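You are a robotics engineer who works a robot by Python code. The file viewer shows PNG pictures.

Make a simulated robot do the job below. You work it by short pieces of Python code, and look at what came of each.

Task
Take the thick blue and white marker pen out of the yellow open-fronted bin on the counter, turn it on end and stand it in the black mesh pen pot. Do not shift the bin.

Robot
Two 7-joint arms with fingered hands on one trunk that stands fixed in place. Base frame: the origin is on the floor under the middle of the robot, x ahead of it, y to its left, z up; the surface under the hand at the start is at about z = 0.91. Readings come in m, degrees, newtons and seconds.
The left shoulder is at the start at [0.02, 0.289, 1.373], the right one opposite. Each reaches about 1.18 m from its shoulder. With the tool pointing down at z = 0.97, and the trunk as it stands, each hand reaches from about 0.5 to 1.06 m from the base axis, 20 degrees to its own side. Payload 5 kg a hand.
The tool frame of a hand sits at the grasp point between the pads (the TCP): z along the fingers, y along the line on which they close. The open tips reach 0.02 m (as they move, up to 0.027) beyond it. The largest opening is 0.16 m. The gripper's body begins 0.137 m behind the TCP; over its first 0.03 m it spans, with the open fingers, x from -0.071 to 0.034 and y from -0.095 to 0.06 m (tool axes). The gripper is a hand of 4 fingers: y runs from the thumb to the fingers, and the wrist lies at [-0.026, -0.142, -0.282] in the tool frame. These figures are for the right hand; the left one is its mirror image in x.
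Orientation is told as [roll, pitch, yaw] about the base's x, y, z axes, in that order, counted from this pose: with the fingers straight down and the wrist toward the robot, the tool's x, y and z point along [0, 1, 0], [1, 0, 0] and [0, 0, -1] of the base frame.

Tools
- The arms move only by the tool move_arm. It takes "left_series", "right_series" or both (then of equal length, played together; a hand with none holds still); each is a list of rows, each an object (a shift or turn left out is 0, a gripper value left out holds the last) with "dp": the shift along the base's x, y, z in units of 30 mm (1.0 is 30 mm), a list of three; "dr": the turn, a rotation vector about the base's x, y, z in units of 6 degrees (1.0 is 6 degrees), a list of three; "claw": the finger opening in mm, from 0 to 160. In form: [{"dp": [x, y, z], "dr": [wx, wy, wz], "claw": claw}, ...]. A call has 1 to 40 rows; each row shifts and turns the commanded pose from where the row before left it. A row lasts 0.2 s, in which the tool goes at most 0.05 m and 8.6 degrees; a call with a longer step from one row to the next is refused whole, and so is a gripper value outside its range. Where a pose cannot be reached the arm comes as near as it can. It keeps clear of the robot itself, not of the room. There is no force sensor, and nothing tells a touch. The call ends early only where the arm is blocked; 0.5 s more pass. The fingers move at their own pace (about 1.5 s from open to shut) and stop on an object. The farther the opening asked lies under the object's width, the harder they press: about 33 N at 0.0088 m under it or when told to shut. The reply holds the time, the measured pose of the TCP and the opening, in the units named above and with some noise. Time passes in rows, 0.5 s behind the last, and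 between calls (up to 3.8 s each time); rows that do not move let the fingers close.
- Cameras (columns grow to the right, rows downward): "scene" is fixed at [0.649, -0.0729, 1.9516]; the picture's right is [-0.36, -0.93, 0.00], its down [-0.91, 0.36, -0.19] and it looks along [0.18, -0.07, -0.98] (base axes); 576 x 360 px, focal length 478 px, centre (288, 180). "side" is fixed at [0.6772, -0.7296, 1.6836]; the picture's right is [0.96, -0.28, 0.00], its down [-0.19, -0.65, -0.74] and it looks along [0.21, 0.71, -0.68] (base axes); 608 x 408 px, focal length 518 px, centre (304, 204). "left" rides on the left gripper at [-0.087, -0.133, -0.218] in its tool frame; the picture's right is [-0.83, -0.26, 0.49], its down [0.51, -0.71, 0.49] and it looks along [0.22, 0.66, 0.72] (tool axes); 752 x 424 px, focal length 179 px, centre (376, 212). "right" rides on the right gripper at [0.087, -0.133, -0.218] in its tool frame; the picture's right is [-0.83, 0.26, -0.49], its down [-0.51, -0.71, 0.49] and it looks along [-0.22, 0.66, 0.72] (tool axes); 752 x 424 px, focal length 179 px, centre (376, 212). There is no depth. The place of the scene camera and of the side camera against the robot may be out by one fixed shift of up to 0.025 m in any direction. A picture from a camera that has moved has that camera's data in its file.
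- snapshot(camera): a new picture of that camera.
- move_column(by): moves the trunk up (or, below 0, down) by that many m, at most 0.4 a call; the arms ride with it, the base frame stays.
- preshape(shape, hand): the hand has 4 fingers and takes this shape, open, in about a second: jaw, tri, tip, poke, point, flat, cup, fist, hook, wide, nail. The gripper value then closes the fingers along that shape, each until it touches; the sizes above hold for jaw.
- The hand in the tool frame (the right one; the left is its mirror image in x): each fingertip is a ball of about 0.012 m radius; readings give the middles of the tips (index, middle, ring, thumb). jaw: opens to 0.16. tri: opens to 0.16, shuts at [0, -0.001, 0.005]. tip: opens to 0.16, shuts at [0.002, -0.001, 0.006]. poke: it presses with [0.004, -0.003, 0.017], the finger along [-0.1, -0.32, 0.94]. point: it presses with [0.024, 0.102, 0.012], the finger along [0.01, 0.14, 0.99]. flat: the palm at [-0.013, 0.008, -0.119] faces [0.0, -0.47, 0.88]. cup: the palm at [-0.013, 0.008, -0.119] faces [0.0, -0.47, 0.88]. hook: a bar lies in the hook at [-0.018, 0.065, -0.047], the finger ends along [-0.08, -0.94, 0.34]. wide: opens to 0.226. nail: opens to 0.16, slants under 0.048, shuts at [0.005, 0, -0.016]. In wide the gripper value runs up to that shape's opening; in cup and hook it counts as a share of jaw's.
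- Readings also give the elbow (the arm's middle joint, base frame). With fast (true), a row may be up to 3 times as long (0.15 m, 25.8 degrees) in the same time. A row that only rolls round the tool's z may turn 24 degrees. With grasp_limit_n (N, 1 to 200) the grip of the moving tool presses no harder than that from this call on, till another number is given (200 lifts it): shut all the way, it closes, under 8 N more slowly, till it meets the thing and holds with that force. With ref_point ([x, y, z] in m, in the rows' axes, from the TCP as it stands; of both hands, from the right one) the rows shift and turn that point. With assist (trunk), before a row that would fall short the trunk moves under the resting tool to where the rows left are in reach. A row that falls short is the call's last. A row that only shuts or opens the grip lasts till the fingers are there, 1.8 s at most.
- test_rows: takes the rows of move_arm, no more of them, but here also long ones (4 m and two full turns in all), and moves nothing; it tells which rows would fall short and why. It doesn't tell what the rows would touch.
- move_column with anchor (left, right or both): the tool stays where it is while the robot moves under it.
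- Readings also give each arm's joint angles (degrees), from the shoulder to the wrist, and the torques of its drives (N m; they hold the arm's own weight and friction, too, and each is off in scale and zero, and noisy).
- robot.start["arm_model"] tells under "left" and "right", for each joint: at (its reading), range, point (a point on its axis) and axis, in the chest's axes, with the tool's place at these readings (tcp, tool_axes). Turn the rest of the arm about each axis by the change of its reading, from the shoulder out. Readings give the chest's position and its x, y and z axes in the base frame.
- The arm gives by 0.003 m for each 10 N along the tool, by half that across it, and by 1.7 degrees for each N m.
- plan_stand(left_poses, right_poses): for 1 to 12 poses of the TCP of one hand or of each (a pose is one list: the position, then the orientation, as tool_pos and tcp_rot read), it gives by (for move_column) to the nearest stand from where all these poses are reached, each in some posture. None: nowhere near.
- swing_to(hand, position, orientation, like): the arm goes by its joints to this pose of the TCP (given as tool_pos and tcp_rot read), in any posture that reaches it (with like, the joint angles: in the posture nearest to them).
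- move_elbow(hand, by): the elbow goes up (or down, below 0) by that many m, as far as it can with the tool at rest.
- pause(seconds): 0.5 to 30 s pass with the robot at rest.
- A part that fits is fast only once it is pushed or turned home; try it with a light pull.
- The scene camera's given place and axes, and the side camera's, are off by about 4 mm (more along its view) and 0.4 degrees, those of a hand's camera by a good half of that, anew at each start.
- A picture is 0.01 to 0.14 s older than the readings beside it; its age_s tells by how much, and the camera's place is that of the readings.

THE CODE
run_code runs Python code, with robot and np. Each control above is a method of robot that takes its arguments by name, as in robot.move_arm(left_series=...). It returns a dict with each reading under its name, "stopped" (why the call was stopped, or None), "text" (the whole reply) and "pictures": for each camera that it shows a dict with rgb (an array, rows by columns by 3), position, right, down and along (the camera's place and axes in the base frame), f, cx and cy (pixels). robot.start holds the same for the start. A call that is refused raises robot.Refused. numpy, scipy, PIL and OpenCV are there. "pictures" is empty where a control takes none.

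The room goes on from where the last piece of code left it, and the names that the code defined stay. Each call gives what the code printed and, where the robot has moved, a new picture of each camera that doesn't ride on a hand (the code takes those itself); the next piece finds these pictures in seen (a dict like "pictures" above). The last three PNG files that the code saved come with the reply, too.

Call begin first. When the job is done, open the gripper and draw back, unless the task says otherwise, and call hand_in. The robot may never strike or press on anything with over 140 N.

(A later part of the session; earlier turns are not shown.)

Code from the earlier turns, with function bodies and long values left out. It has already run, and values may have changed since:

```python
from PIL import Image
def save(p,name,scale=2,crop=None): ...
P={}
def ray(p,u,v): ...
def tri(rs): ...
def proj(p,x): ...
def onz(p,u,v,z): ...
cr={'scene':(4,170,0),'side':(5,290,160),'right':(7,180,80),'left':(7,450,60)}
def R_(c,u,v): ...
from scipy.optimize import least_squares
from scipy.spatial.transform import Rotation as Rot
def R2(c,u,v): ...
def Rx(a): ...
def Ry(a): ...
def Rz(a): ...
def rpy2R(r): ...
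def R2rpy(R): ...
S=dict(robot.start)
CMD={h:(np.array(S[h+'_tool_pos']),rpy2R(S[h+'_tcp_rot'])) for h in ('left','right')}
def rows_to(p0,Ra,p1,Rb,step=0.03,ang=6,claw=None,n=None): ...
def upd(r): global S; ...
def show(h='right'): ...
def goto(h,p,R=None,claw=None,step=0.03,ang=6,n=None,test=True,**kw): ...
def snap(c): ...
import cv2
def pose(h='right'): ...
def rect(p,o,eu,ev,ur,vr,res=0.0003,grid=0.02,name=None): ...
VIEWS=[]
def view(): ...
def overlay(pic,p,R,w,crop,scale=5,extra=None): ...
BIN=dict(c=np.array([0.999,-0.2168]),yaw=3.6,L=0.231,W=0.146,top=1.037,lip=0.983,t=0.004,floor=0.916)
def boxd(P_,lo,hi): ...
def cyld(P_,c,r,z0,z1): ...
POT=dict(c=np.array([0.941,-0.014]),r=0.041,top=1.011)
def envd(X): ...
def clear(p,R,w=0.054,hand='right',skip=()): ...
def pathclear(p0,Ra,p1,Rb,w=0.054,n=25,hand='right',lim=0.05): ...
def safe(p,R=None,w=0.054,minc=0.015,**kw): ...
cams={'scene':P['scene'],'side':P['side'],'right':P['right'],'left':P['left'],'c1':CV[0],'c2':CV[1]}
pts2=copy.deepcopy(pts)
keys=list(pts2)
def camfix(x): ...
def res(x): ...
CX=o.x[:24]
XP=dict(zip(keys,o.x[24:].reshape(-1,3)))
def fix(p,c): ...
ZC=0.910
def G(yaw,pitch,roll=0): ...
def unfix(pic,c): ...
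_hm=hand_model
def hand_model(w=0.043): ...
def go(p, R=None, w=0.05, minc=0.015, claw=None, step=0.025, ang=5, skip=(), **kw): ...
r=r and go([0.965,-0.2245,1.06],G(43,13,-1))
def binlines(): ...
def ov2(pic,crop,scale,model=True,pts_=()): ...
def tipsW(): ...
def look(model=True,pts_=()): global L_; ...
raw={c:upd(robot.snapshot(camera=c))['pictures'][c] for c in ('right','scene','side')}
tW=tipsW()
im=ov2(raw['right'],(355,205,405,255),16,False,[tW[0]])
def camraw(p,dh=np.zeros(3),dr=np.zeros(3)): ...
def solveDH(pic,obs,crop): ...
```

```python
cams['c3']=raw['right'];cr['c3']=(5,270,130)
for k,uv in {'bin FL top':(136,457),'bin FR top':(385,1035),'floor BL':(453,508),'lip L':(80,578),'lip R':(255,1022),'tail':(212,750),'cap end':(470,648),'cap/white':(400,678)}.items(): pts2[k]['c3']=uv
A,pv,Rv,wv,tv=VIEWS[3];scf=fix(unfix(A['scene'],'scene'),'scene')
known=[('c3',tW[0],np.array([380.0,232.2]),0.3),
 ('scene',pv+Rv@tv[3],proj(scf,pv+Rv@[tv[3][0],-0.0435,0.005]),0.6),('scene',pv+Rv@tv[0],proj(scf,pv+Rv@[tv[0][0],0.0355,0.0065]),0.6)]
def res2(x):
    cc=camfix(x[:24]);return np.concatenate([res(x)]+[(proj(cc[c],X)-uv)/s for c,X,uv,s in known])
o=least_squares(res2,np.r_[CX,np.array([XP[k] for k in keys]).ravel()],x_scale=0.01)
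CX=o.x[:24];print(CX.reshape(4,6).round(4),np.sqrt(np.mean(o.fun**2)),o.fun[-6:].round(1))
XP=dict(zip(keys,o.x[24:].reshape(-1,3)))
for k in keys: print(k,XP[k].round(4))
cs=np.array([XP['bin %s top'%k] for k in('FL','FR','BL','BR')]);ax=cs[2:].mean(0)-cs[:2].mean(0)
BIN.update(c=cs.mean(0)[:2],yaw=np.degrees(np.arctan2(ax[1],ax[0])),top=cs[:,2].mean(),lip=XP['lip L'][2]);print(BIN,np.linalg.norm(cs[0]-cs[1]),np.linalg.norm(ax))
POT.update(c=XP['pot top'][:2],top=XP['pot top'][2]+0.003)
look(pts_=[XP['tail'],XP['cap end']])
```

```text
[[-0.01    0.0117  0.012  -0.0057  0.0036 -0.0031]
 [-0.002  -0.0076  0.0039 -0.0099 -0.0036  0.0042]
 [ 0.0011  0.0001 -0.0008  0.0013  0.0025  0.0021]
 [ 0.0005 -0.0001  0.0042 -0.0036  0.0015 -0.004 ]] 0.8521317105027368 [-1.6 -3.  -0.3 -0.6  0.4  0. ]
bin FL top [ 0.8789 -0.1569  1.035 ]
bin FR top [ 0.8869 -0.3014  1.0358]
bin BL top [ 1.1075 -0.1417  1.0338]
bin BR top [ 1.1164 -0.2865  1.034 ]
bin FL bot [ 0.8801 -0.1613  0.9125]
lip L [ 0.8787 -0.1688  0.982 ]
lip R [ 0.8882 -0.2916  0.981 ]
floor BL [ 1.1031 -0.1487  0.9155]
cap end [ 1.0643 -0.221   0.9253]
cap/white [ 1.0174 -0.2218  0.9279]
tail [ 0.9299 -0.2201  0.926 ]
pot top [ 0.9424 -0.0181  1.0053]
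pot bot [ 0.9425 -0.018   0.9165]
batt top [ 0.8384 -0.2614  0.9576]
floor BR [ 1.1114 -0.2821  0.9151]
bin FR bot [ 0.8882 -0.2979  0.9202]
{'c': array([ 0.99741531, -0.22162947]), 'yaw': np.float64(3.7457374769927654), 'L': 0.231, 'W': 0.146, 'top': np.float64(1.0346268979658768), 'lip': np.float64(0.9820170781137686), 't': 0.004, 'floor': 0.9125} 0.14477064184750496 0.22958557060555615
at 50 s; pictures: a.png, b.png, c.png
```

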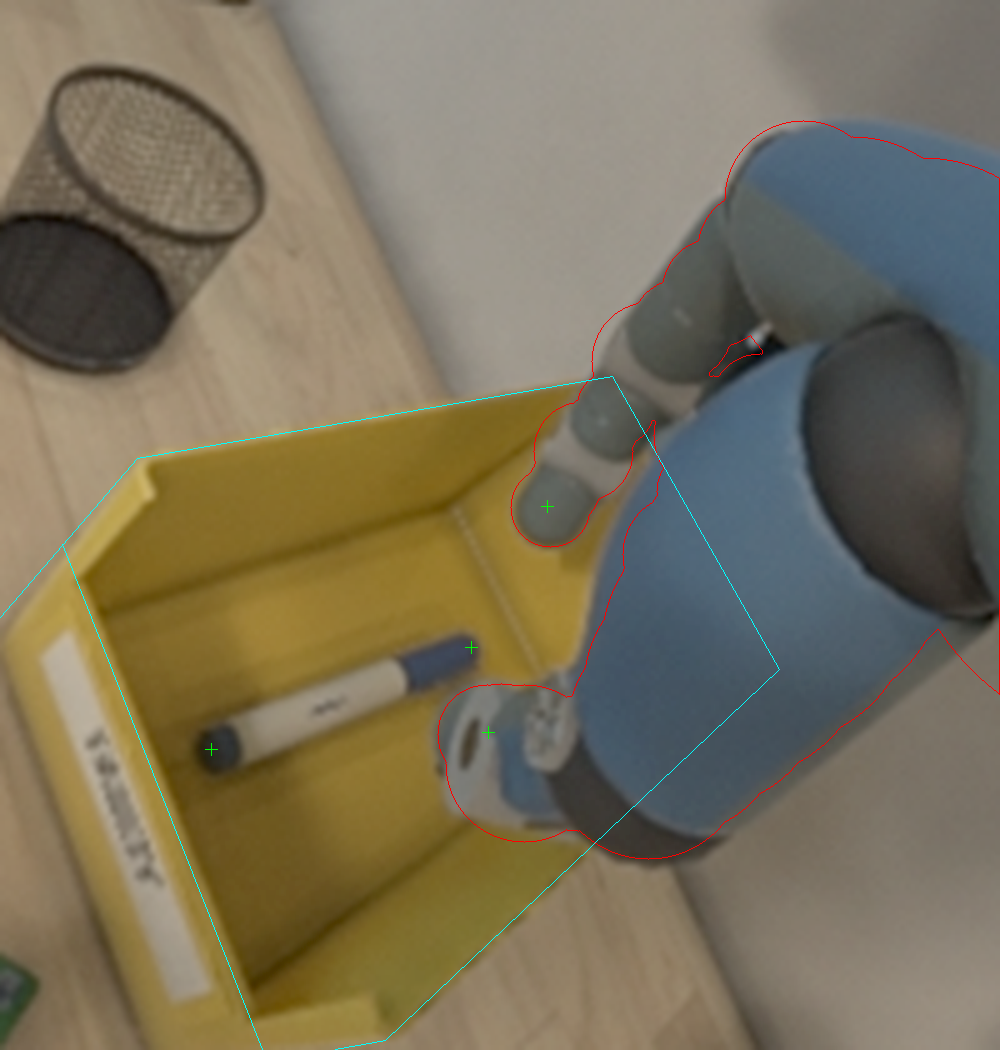

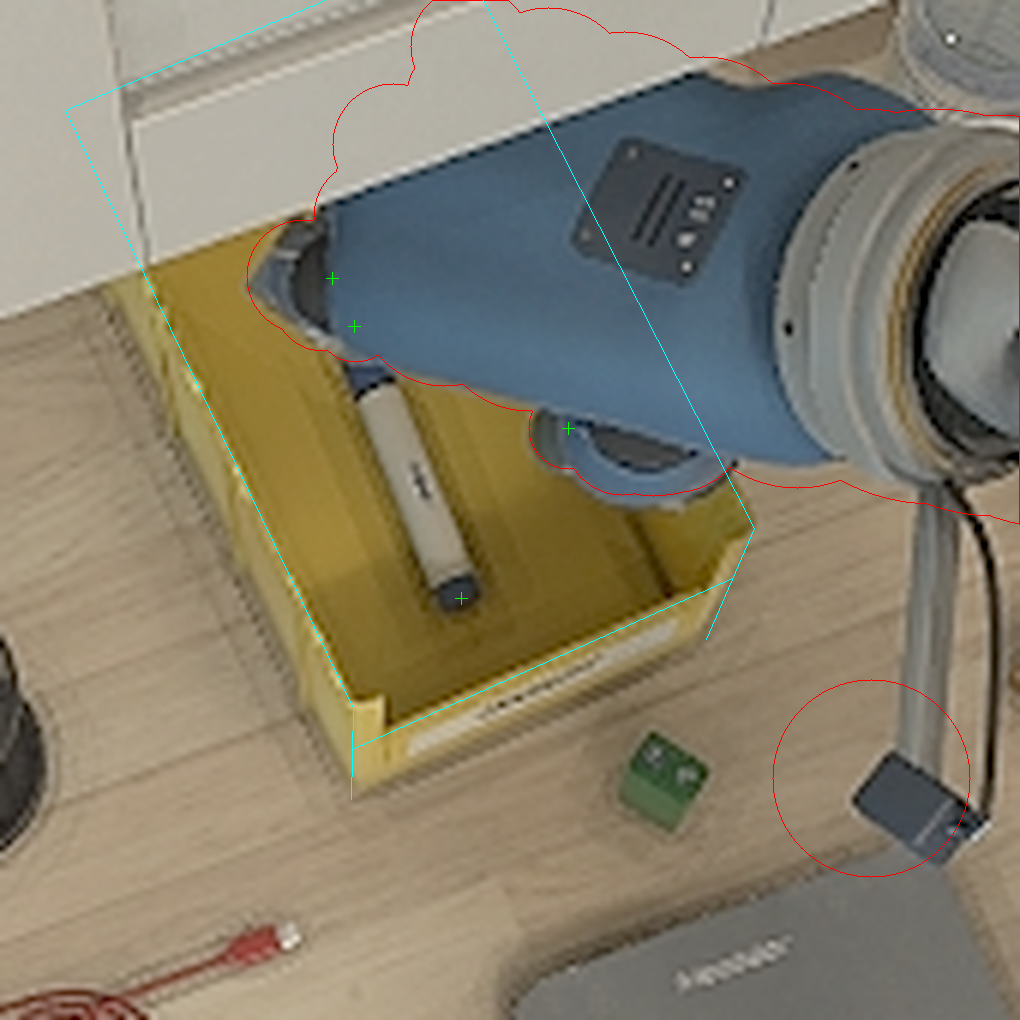

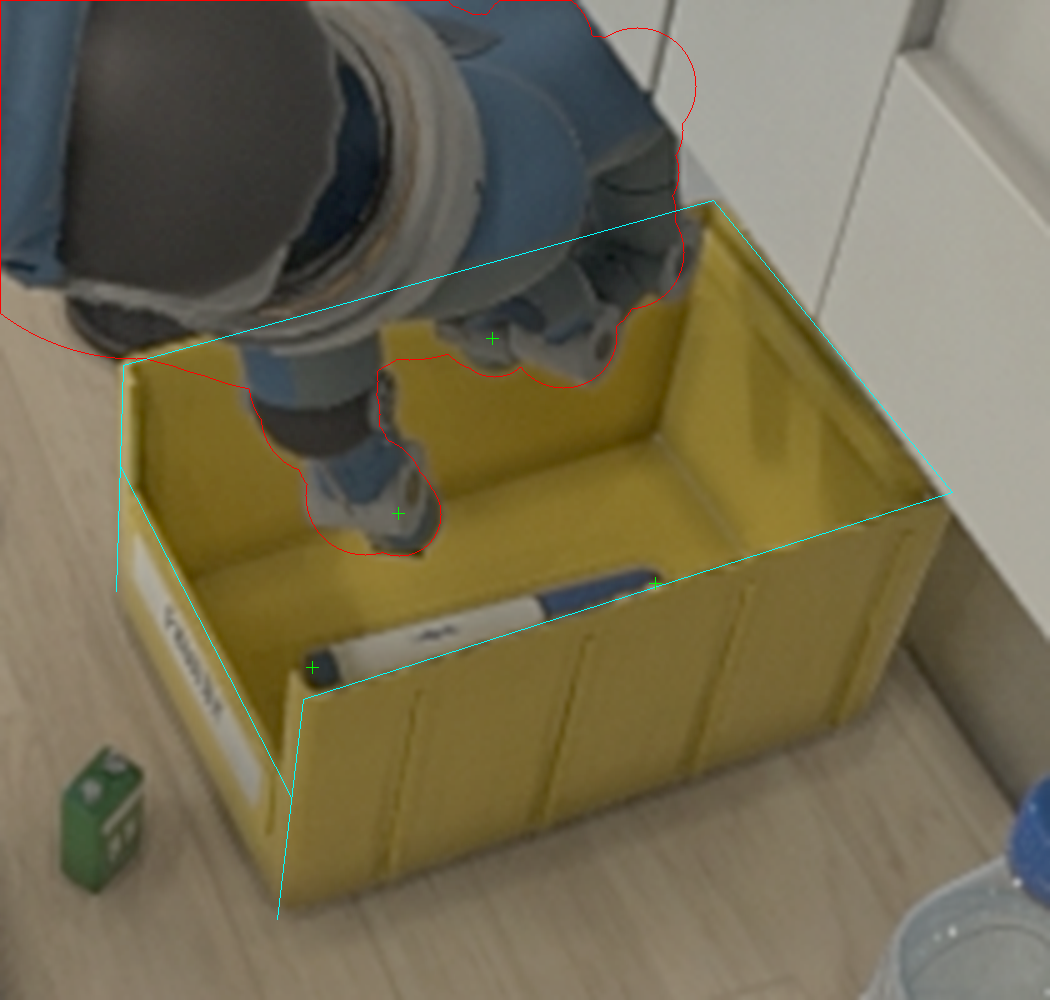

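```python
ZC=0.912;BIN['floor']=0.9155
def shift_of(pic,ref,box):
    g=lambda p:cv2.cvtColor(np.asarray(p['rgb']).astype(np.uint8),cv2.COLOR_RGB2GRAY).astype(np.float32)
    a=g(ref)[box[1]:box[3],box[0]:box[2]];b=g(pic)[box[1]-5:box[3]+5,box[0]-5:box[2]+5]
    a=cv2.resize(a,None,fx=6,fy=6,interpolation=cv2.INTER_CUBIC);b=cv2.resize(b,None,fx=6,fy=6,interpolation=cv2.INTER_CUBIC)
    m=cv2.matchTemplate(b,a,cv2.TM_CCOEFF_NORMED);_,v,_,l=cv2.minMaxLoc(m);return (round(l[0]/6-5,2),round(l[1]/6-5,2),round(v,2))
def binshift():
    print('bin px shift scene front',shift_of(L_['scene'],P['scene'],(283,136,312,155)),'side',shift_of(L_['side'],P['side'],(345,325,385,355)),shift_of(L_['side'],P['side'],(455,295,485,322)))
r=go([0.978,-0.222,1.025],G(43,10,-1),minc=0.006,step=0.006,ang=1)
r=r and go([0.985,-0.222,0.99],G(43,8,-1),minc=0.004,step=0.005,ang=1)
look(pts_=[XP['tail'],XP['cap end']]);binshift();print({k:v for k,v in clear(*pose(),0.05).items() if v[0]<0.03})
```

```text
clear {'wallL': (0.0191, 'id', 1.0), 'wallR': (0.0189, 'td', 1.0), 'cab': (0.0193, 'fl-wr', 1.0)}
  at [ 0.9809 -0.2218  1.0288] err mm [2.9 0.2 3.8] rot err [ 0.53 -0.16  0.08] w 0.0508 q [115.5, 1.9, -4.0, 46.5, 47.0, -40.1, -77.3] elb [0.4414, -0.3055, 1.4172]
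clear {'wallL': (0.0104, 'ip', 1.0), 'wallR': (0.0174, 'td', 0.92), 'cab': (0.0158, 'fl-wr', 0.0)}
  at [ 0.9854 -0.2209  0.99  ] err mm [0.4 1.1 0. ] rot err [0.18 0.39 0.03] w 0.0508 q [110.2, 1.5, -5.2, 40.0, 45.3, -42.9, -73.7] elb [0.4516, -0.3033, 1.3764]
bin px shift scene front (0.0, 0.0, 0.96) side (-5.0, -5.0, -0.08) (0.0, 0.0, 0.98)
{'wallL': (0.0095, 'ip'), 'wallR': (0.0184, 'td'), 'cab': (0.0248, 'fl-wr')}
at 54 s; pictures: scene, side, a.png, b.png, c.png
```

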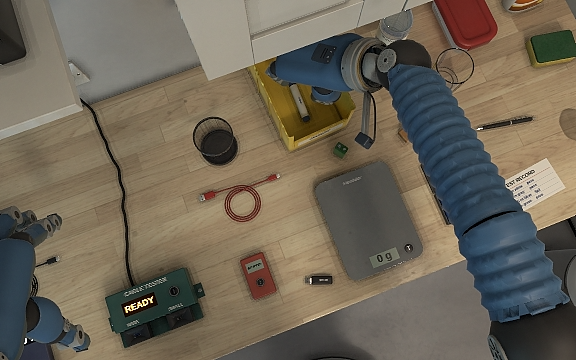

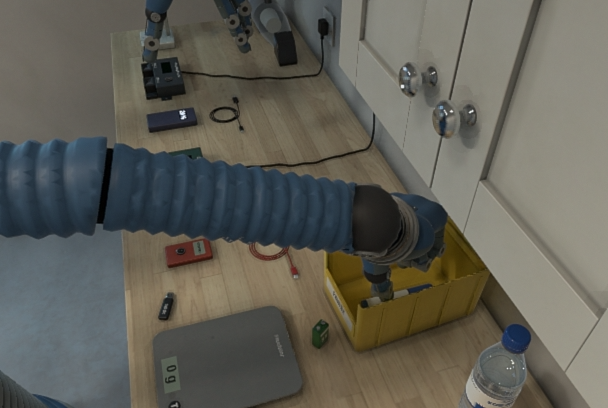

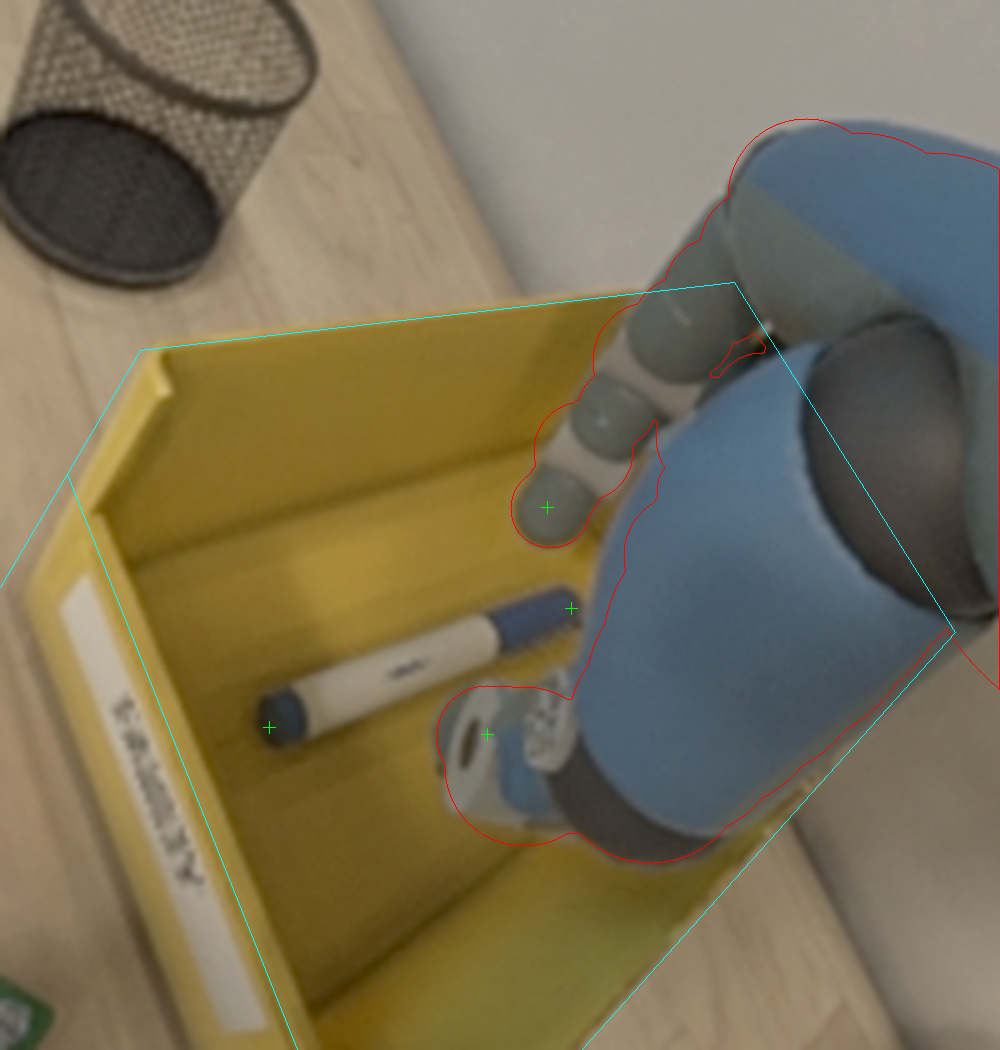

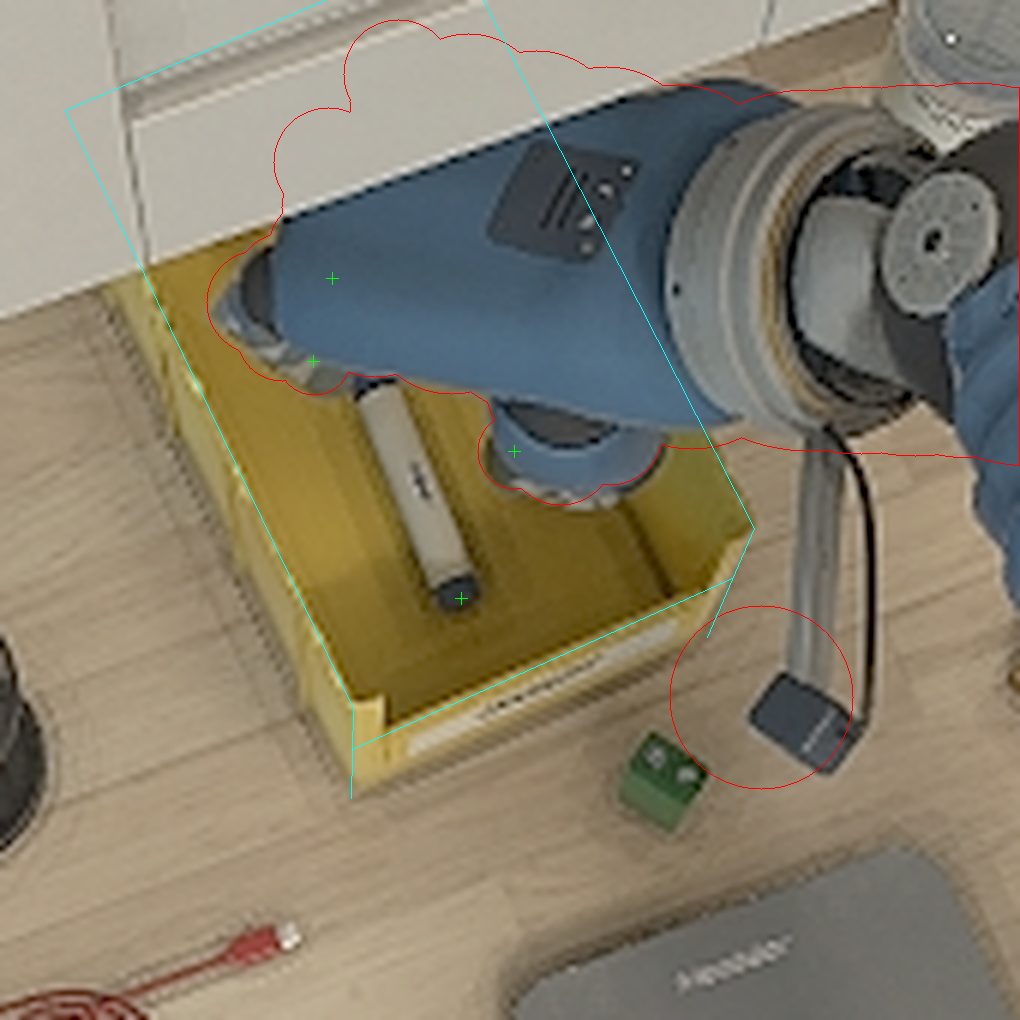

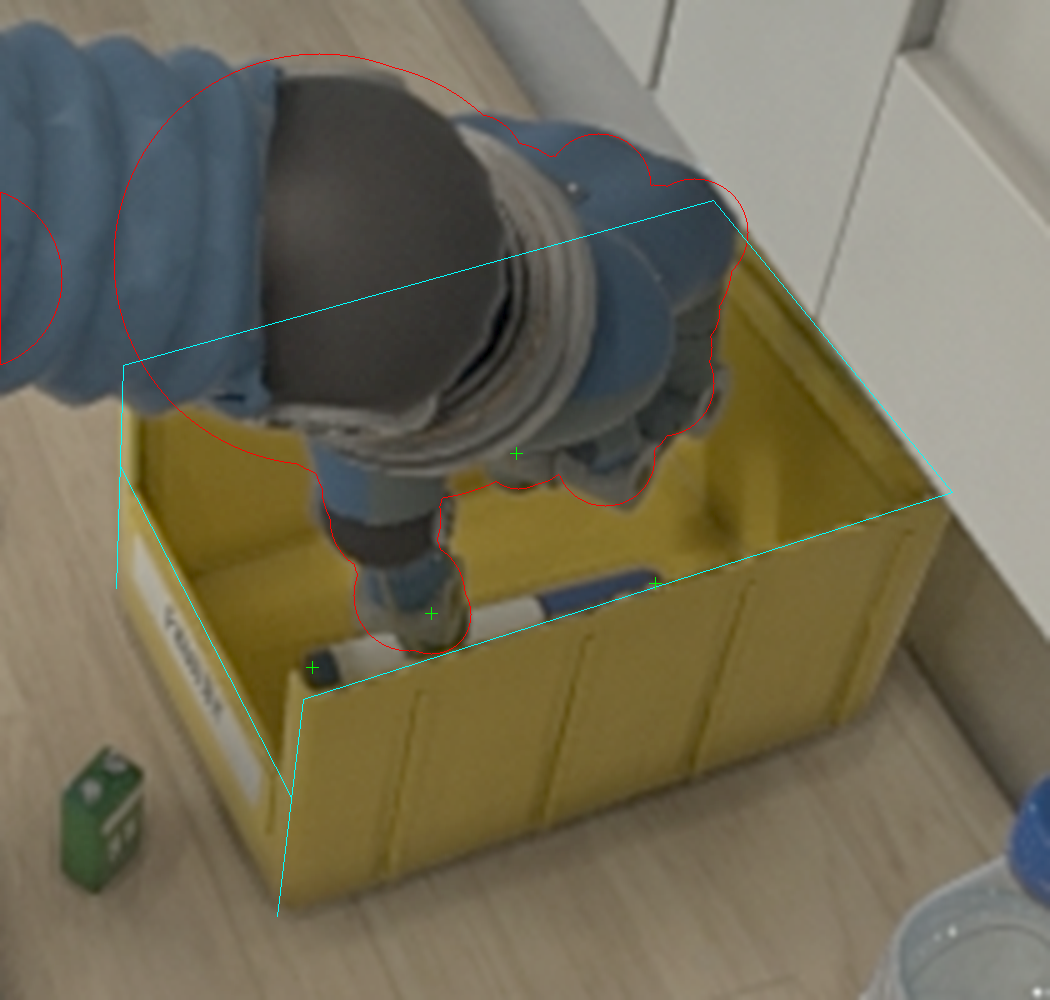

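```python
REFSIDE=VIEWS[3][0]['side']
def binshift():
    print('bin px shift scene front',shift_of(L_['scene'],P['scene'],(283,136,312,155)),'side',shift_of(L_['side'],REFSIDE,(345,325,385,355)),shift_of(L_['side'],REFSIDE,(455,295,485,322)))
r=go([0.985,-0.2222,0.965],G(43,8,-1),minc=0.004,step=0.005,ang=1)
r=r and go([0.985,-0.2218,0.946],G(43,8,-1),minc=0.004,step=0.004,ang=1)
look(pts_=[XP['tail'],XP['cap end']]);binshift();print({k:v for k,v in clear(*pose(),0.05).items() if v[0]<0.03});show();print(tipsW())
```

```text
clear {'wallL': (0.0078, 'ip', 0.33), 'wallR': (0.0132, 'tk', 1.0), 'flR': (0.0256, 'tk', 1.0), 'cab': (0.0248, 'fl-wr', 0.0)}
  at [ 0.984  -0.2225  0.9627] err mm [-1.  -0.3 -2.3] rot err [0.11 0.32 0.22] w 0.0508 q [108.3, 1.3, -6.1, 40.4, 48.3, -41.6, -76.5] elb [0.4548, -0.3035, 1.3638]
clear {'wallL': (0.008, 'ip', 1.0), 'wallR': (0.0125, 'tk', 0.0), 'flR': (0.0248, 'tk', 0.0), 'counter': (0.0127, 'tt', 1.0)}
  at [ 0.9867 -0.2248  0.9481] err mm [ 1.7 -3.   2.1] rot err [0.24 0.04 0.11] w 0.0509 q [107.1, 1.6, -5.4, 40.0, 48.4, -40.7, -77.3] elb [0.4558, -0.3065, 1.3544]
bin px shift scene front (0.0, 0.0, 0.96) side (0.5, 1.5, 0.69) (0.0, 0.0, 0.99)
{'wallL': (0.0113, 'ip'), 'wallR': (0.01, 'tk'), 'flR': (0.0255, 'tk'), 'counter': (0.0147, 'tt')}
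t 57.5 right pos [ 0.9867 -0.2248  0.9481] rot [-6.0, -5.3, 43.3] w 0.0509 stopped None
  tips [[0.0017, 0.0376, 0.0073], [-0.0148, -0.0057, -0.0742], [-0.0448, -0.0117, -0.0874], [-0.0003, -0.0397, 0.0039]] 
  q [107.1, 1.6, -5.4, 40.0, 48.4, -40.7, -77.3] tau [43.49, 2.84, 1.55, -20.71, 2.81, 1.61, 0.1] elbow [0.4558, -0.3065, 1.3544] chest [0.0105, -0.0004, 1.2553]
[[ 1.01381108 -0.1979772   0.94416722]
 [ 0.98227997 -0.23853265  1.02259193]
 [ 0.99635425 -0.26436967  1.03823172]
 [ 0.95867378 -0.25218068  0.94060206]]
at 58 s; pictures: scene, side, a.png, b.png, c.png
```

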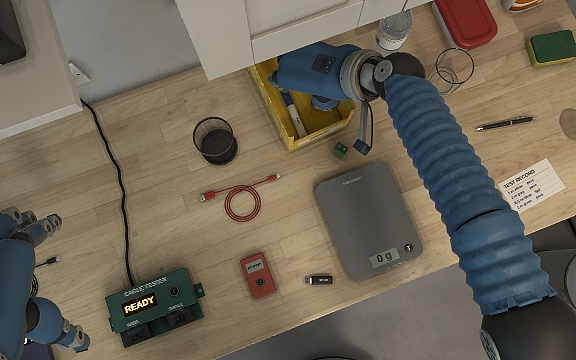

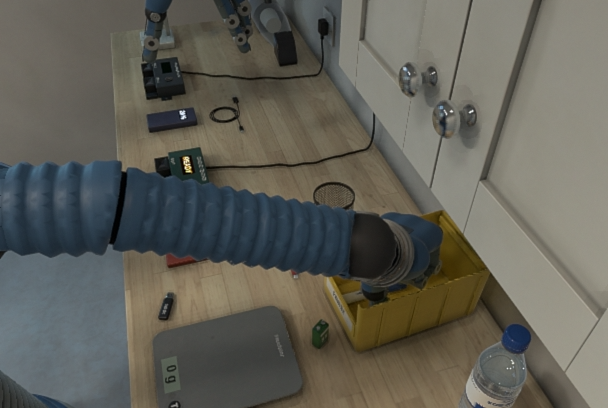

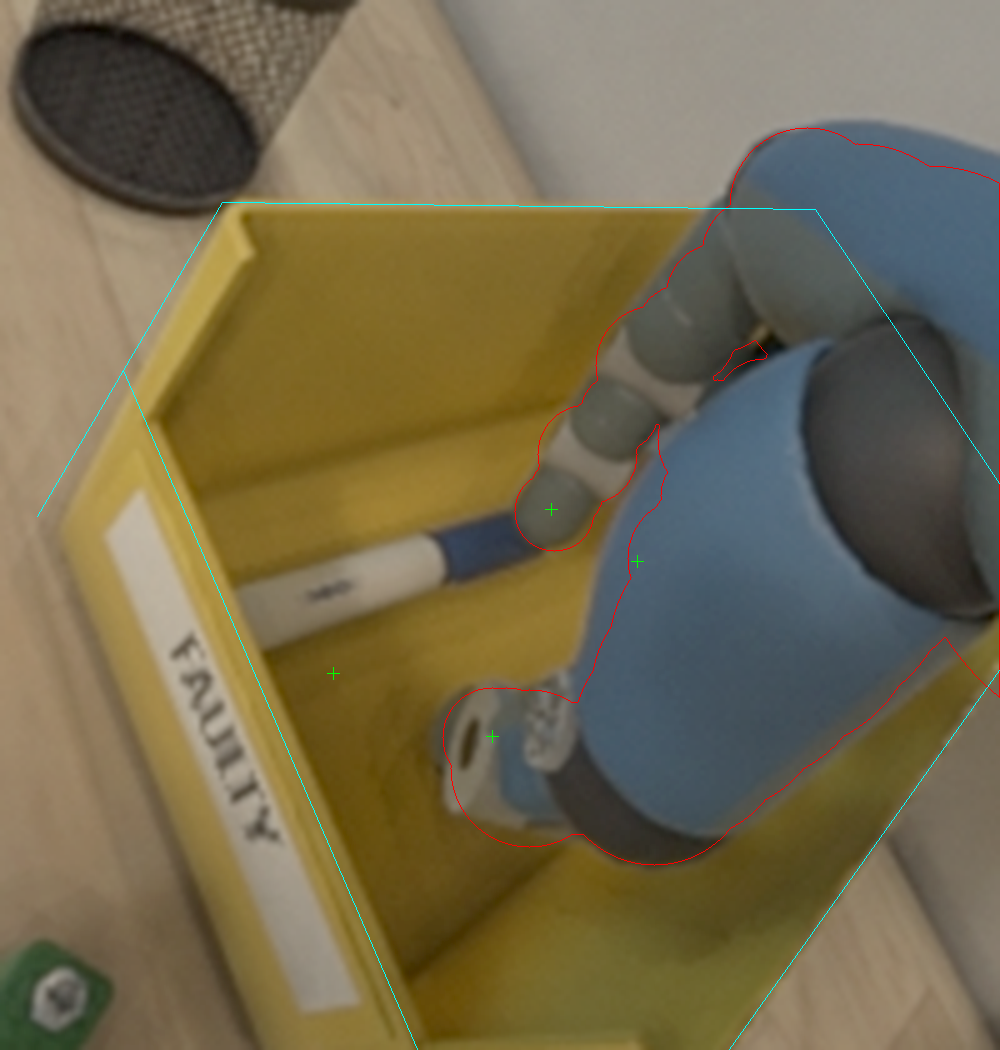

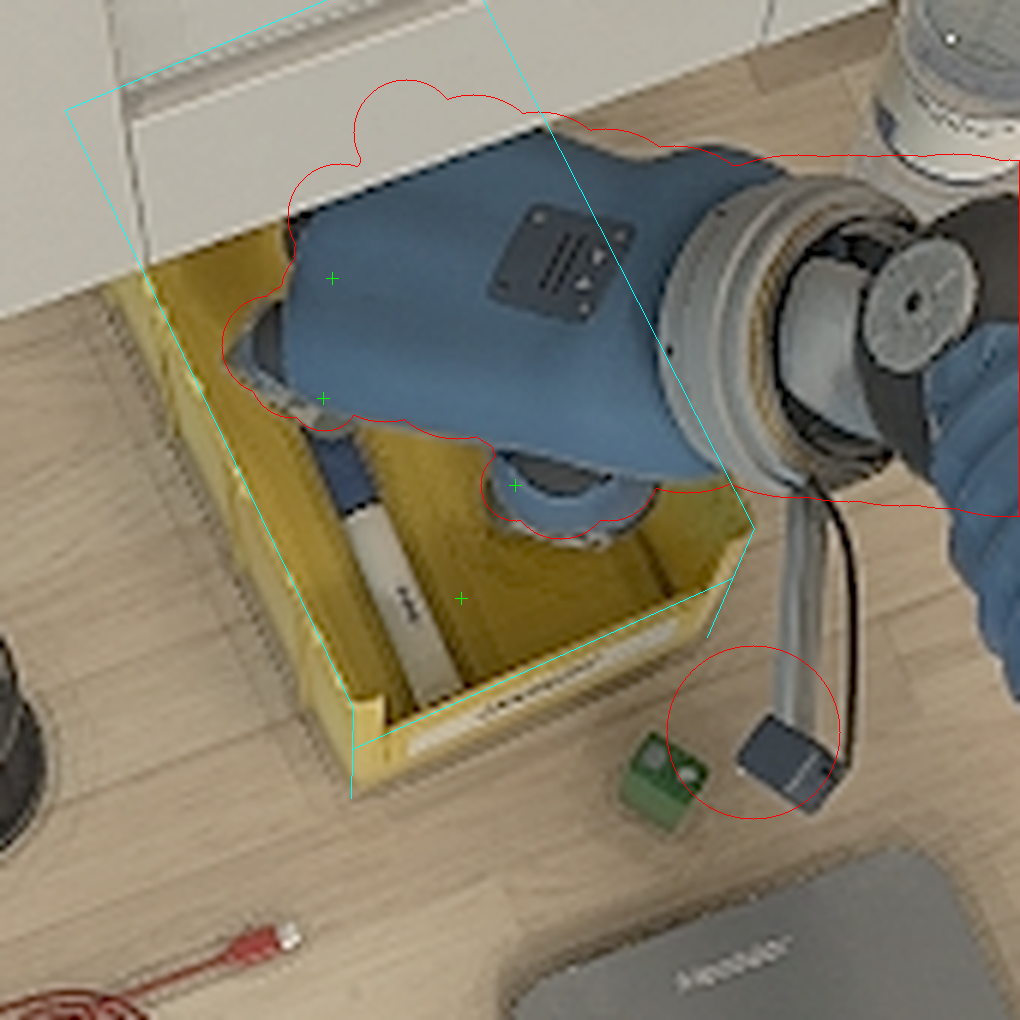

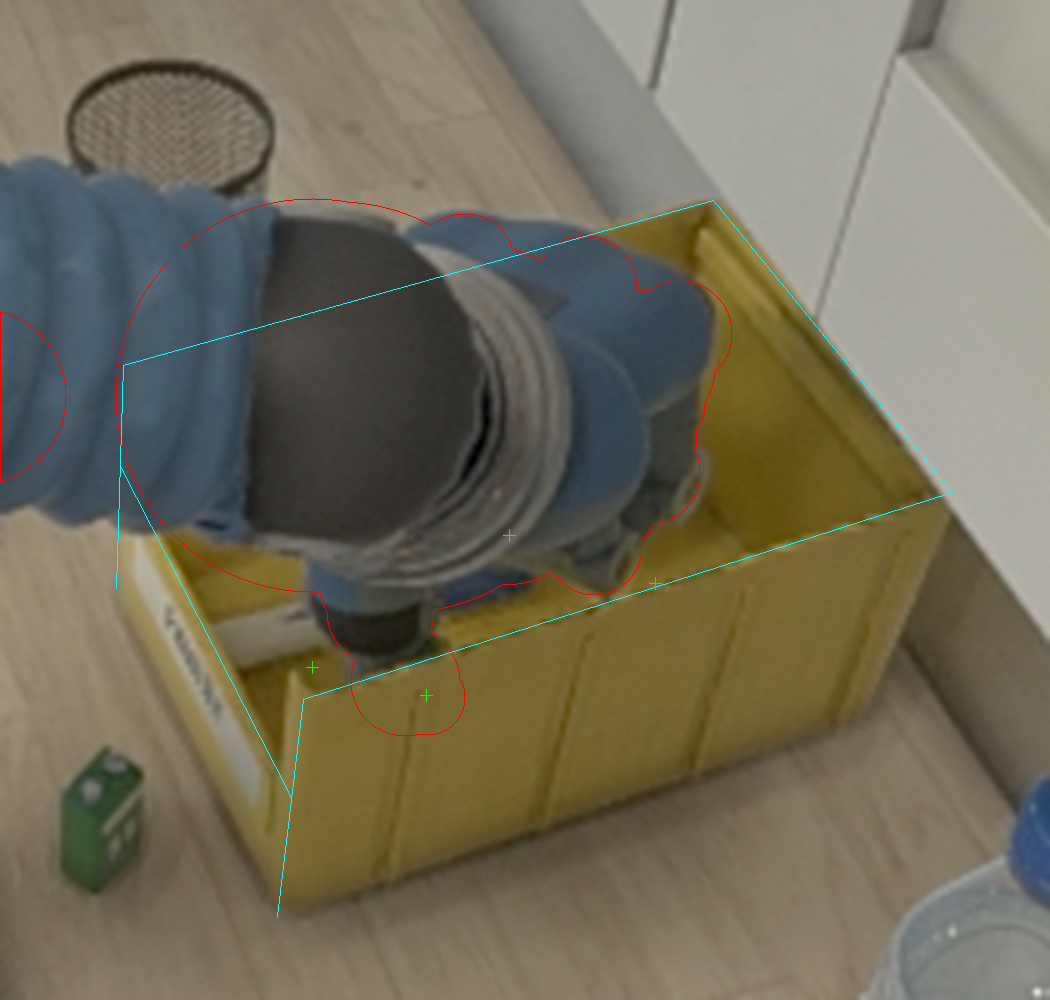

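```python
L0=L_
upd(robot.pause(seconds=1.0));show()
L_={c:snap(c) for c in ('right','scene','side')};binshift()
ims=[rect(c,np.array([0,0,0.925]),np.array([1.,0,0]),np.array([0,-1.,0]),(0.86,1.08),(0.15,0.26),res=0.00022,grid=0.01) for c in (L0['right'],L_['right'],L_['scene'])]
Image.fromarray(np.vstack(ims)).save('a.png')
save(L_['right'],'b.png',2)
```

```text
t 58.5 right pos [ 0.9867 -0.2249  0.948 ] rot [-6.0, -5.3, 43.3] w 0.0507 stopped None
  tips [[0.0, 0.0364, 0.0057], [-0.0153, -0.0061, -0.0727], [-0.0448, -0.0117, -0.0874], [-0.0003, -0.0397, 0.0039]] 
  q [107.1, 1.6, -5.3, 40.0, 48.4, -40.7, -77.4] tau [42.28, 1.83, 1.19, -20.33, 2.61, 1.42, 0.26] elbow [0.4558, -0.3065, 1.3544] chest [0.0104, -0.0004, 1.2553]
bin px shift scene front (0.0, 0.0, 0.96) side (0.5, 1.5, 0.69) (0.0, 0.0, 0.99)
at 59 s; pictures: scene, side, a.png, b.png
```

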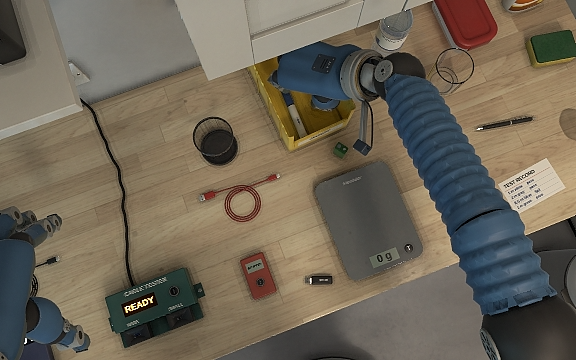

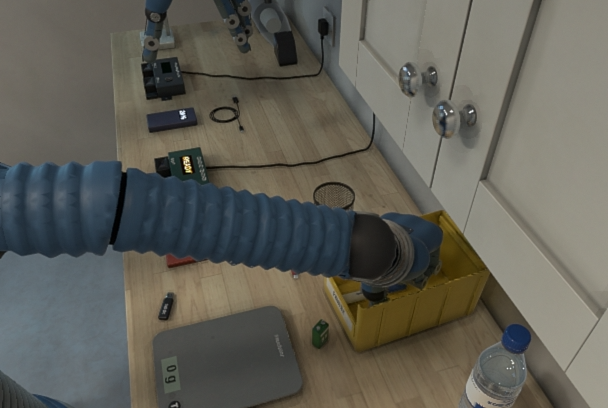

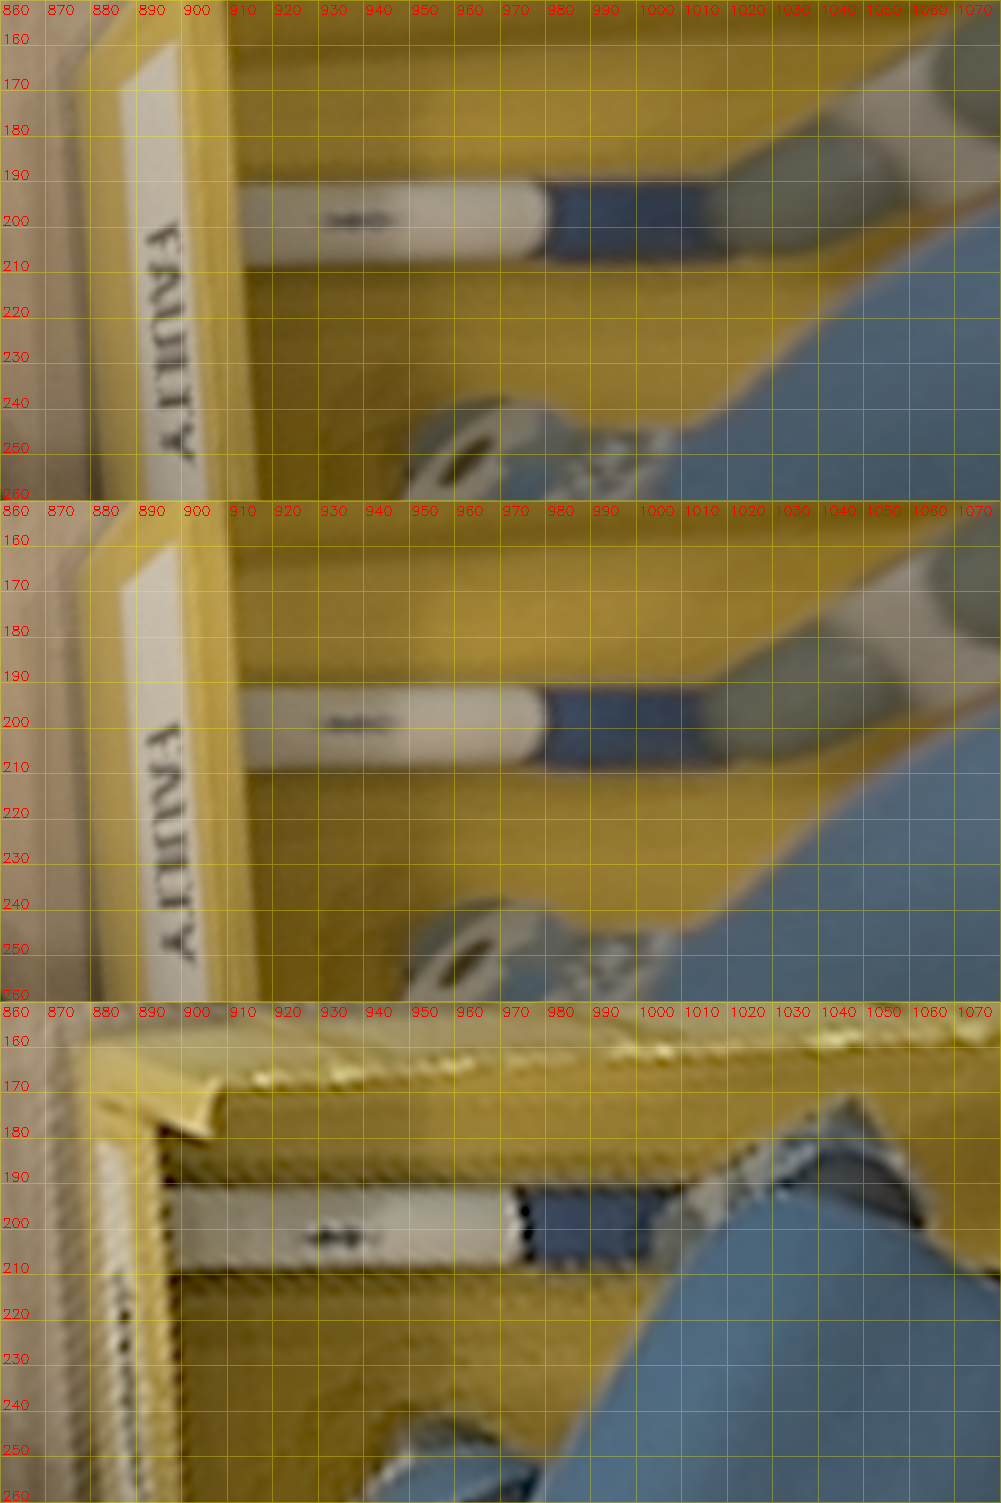

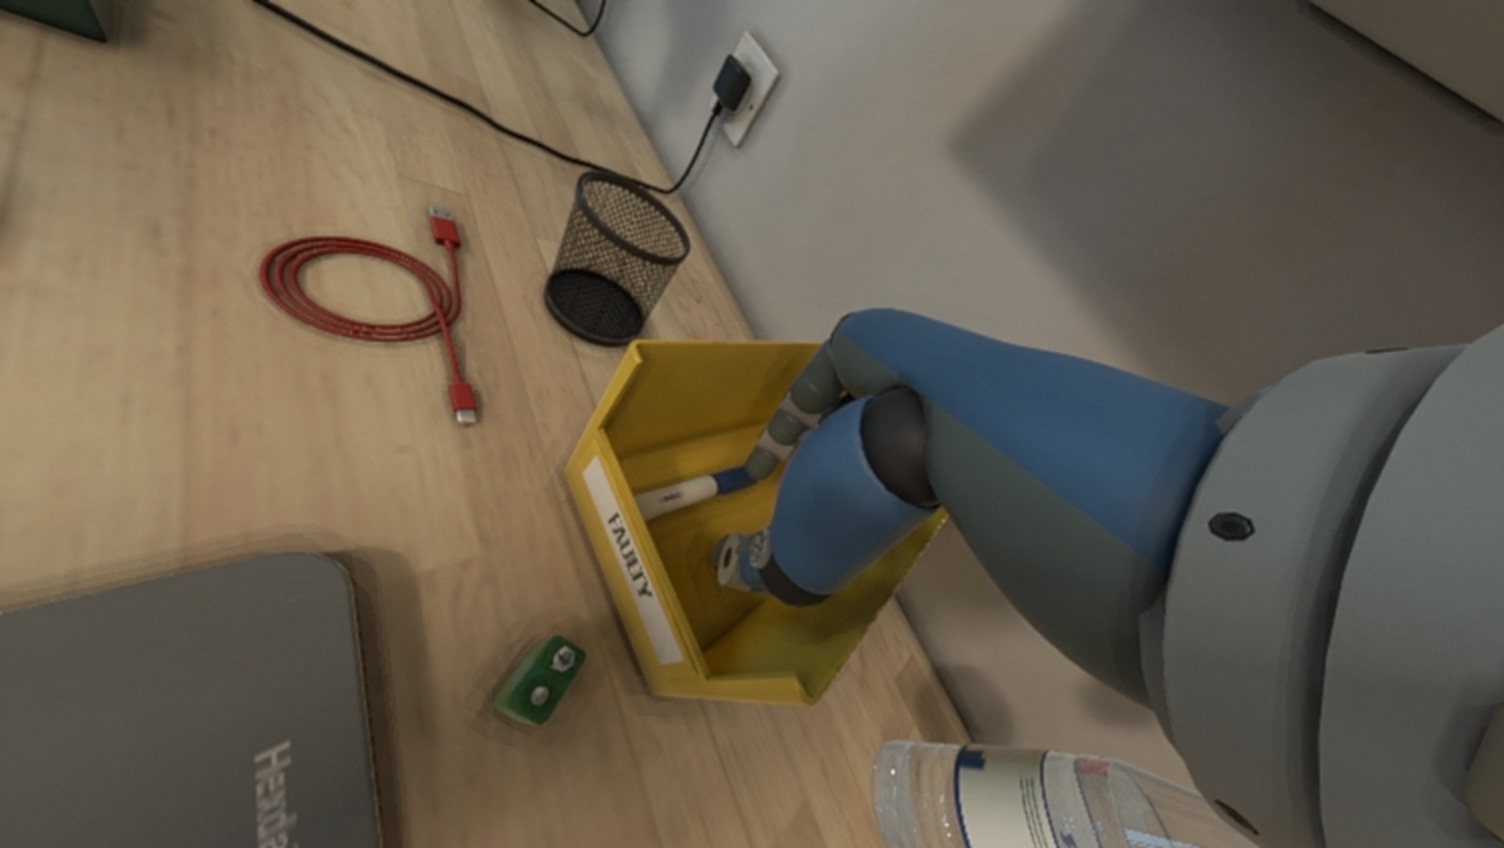

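```python
r=go([0.985,-0.2235,0.98],G(43,8,-1),minc=0.004,step=0.005,ang=1)
L_={c:snap(c) for c in ('right','scene','side')};binshift();show()
def floorview(name='a.png',cams_=('right','scene')):
    ims=[rect(L_[c],np.array([0,0,0.924]),np.array([1.,0,0]),np.array([0,-1.,0]),(0.86,1.10),(0.145,0.305),res=0.00024,grid=0.01) for c in cams_]
    Image.fromarray(np.vstack(ims)).save(name)
floorview()
for yaw,pitch,roll,w,p in [(4,1,12,0.03,[0.975,-0.179,0.935]),(4,1,10,0.03,[0.975,-0.179,0.935]),(4,1,8,0.03,[0.975,-0.179,0.935]),(4,1,10,0.03,[0.975,-0.185,0.96]),(4,1,5,0.03,[0.977,-0.19,0.935]),(4,1,0,0.03,[0.98,-0.203,0.935]),(4,1,-3,0.03,[0.98,-0.203,0.935])]:
    R=G(yaw,pitch,roll);p=np.array(p)
    c=clear(p,R,w);C,Rr,N=hand_model(w);X=p+C@R.T
    print(yaw,pitch,roll,w,{k:v for k,v in c.items() if v[0]<0.03},'tips',X[N.index('tt')].round(4),X[N.index('it')].round(4),'wrist',X[N.index('wr')].round(3))
    print('   ',robot.test_rows(right_series=rows_to(*CMD['right'],p,R,n=1))['text'].split('\n')[0])
```

```text
clear {'wallL': (0.0098, 'ip', 0.96), 'wallR': (0.0099, 'tk', 0.0), 'flR': (0.0251, 'tk', 0.46), 'counter': (0.0146, 'tt', 0.0)}
  at [ 0.9834 -0.2216  0.9809] err mm [-1.6  1.9  0.9] rot err [0.03 0.11 0.1 ] w 0.0507 q [109.7, 1.1, -5.9, 40.9, 47.3, -42.0, -75.3] elb [0.4523, -0.303, 1.3728]
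bin px shift scene front (0.0, 0.0, 0.95) side (0.33, 1.0, 0.74) (0.0, 0.0, 0.99)
t 60.3 right pos [ 0.9834 -0.2216  0.9809] rot [-6.1, -5.1, 43.3] w 0.0507 stopped None
  tips [[0.0015, 0.0377, 0.0067], [-0.0153, -0.0061, -0.0727], [-0.0448, -0.0117, -0.0874], [-0.0003, -0.0397, 0.0039]] 
  q [109.7, 1.1, -5.9, 40.9, 47.3, -42.0, -75.3] tau [44.52, 1.44, 1.89, -22.05, 3.28, 1.78, 0.11] elbow [0.4523, -0.303, 1.3728] chest [0.0107, -0.0005, 1.2553]
4 1 12 0.03 {'wallL': (0.0083, 'id'), 'wallR': (0.017, 'p2'), 'lip': (0.022, 'td-tk'), 'flL': (0.0249, 'tk'), 'counter': (0.004, 'it')} tips [ 0.9457 -0.1807  0.9296] [ 1.0022 -0.175   0.929 ] wrist [ 0.83  -0.273  1.201]
    every row is in reach
4 1 10 0.03 {'wallL': (0.0079, 'id'), 'wallR': (0.0221, 'p2'), 'lip': (0.0223, 'td-tk'), 'flL': (0.0231, 'tk'), 'counter': (0.0038, 'it')} tips [ 0.9457 -0.1809  0.9297] [ 1.0022 -0.1752  0.9288] wrist [ 0.83  -0.263  1.204]
    every row is in reach
4 1 8 0.03 {'wallL': (0.0075, 'id'), 'wallR': (0.0271, 'p2'), 'lip': (0.0227, 'td-tk'), 'flL': (0.0213, 'tk'), 'counter': (0.0037, 'it')} tips [ 0.9457 -0.181   0.9298] [ 1.0022 -0.1754  0.9287] wrist [ 0.83  -0.254  1.207]
    every row is in reach
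4 1 10 0.03 {'wallL': (0.0139, 'id'), 'wallR': (0.0264, 'rb-rp'), 'lip': (0.0269, 'td'), 'flL': (0.0273, 'tk'), 'counter': (0.0288, 'it')} tips [ 0.9457 -0.1869  0.9547] [ 1.0022 -0.1812  0.9538] wrist [ 0.83  -0.269  1.229]
    every row is in reach
4 1 5 0.03 {'wallL': (0.0158, 'ip'), 'wallR': (0.025, 'rb'), 'lip': (0.0243, 'td-tk'), 'flL': (0.0264, 'tk-tm'), 'counter': (0.0035, 'it')} tips [ 0.9477 -0.1923  0.9299] [ 1.0042 -0.1868  0.9285] wrist [ 0.832 -0.25   1.21 ]
    every row is in reach
4 1 0 0.03 {'wallL': (0.0203, 'tm'), 'wallR': (0.022, 'rb-rp'), 'lip': (0.0267, 'td-tk'), 'counter': (0.0033, 'it')} tips [ 0.9507 -0.2057  0.9301] [ 1.0072 -0.2004  0.9283] wrist [ 0.835 -0.239  1.215]
    every row is in reach
4 1 -3 0.03 {'wallL': (0.0145, 'tm'), 'wallR': (0.0253, 'rp'), 'lip': (0.027, 'td-tk'), 'flL': (0.0282, 'tk-tm'), 'counter': (0.0031, 'it')} tips [ 0.9507 -0.2059  0.9302] [ 1.0072 -0.2008  0.9281] wrist [ 0.835 -0.224  1.216]
    every row is in reach
at 60 s; pictures: scene, side, a.png
```

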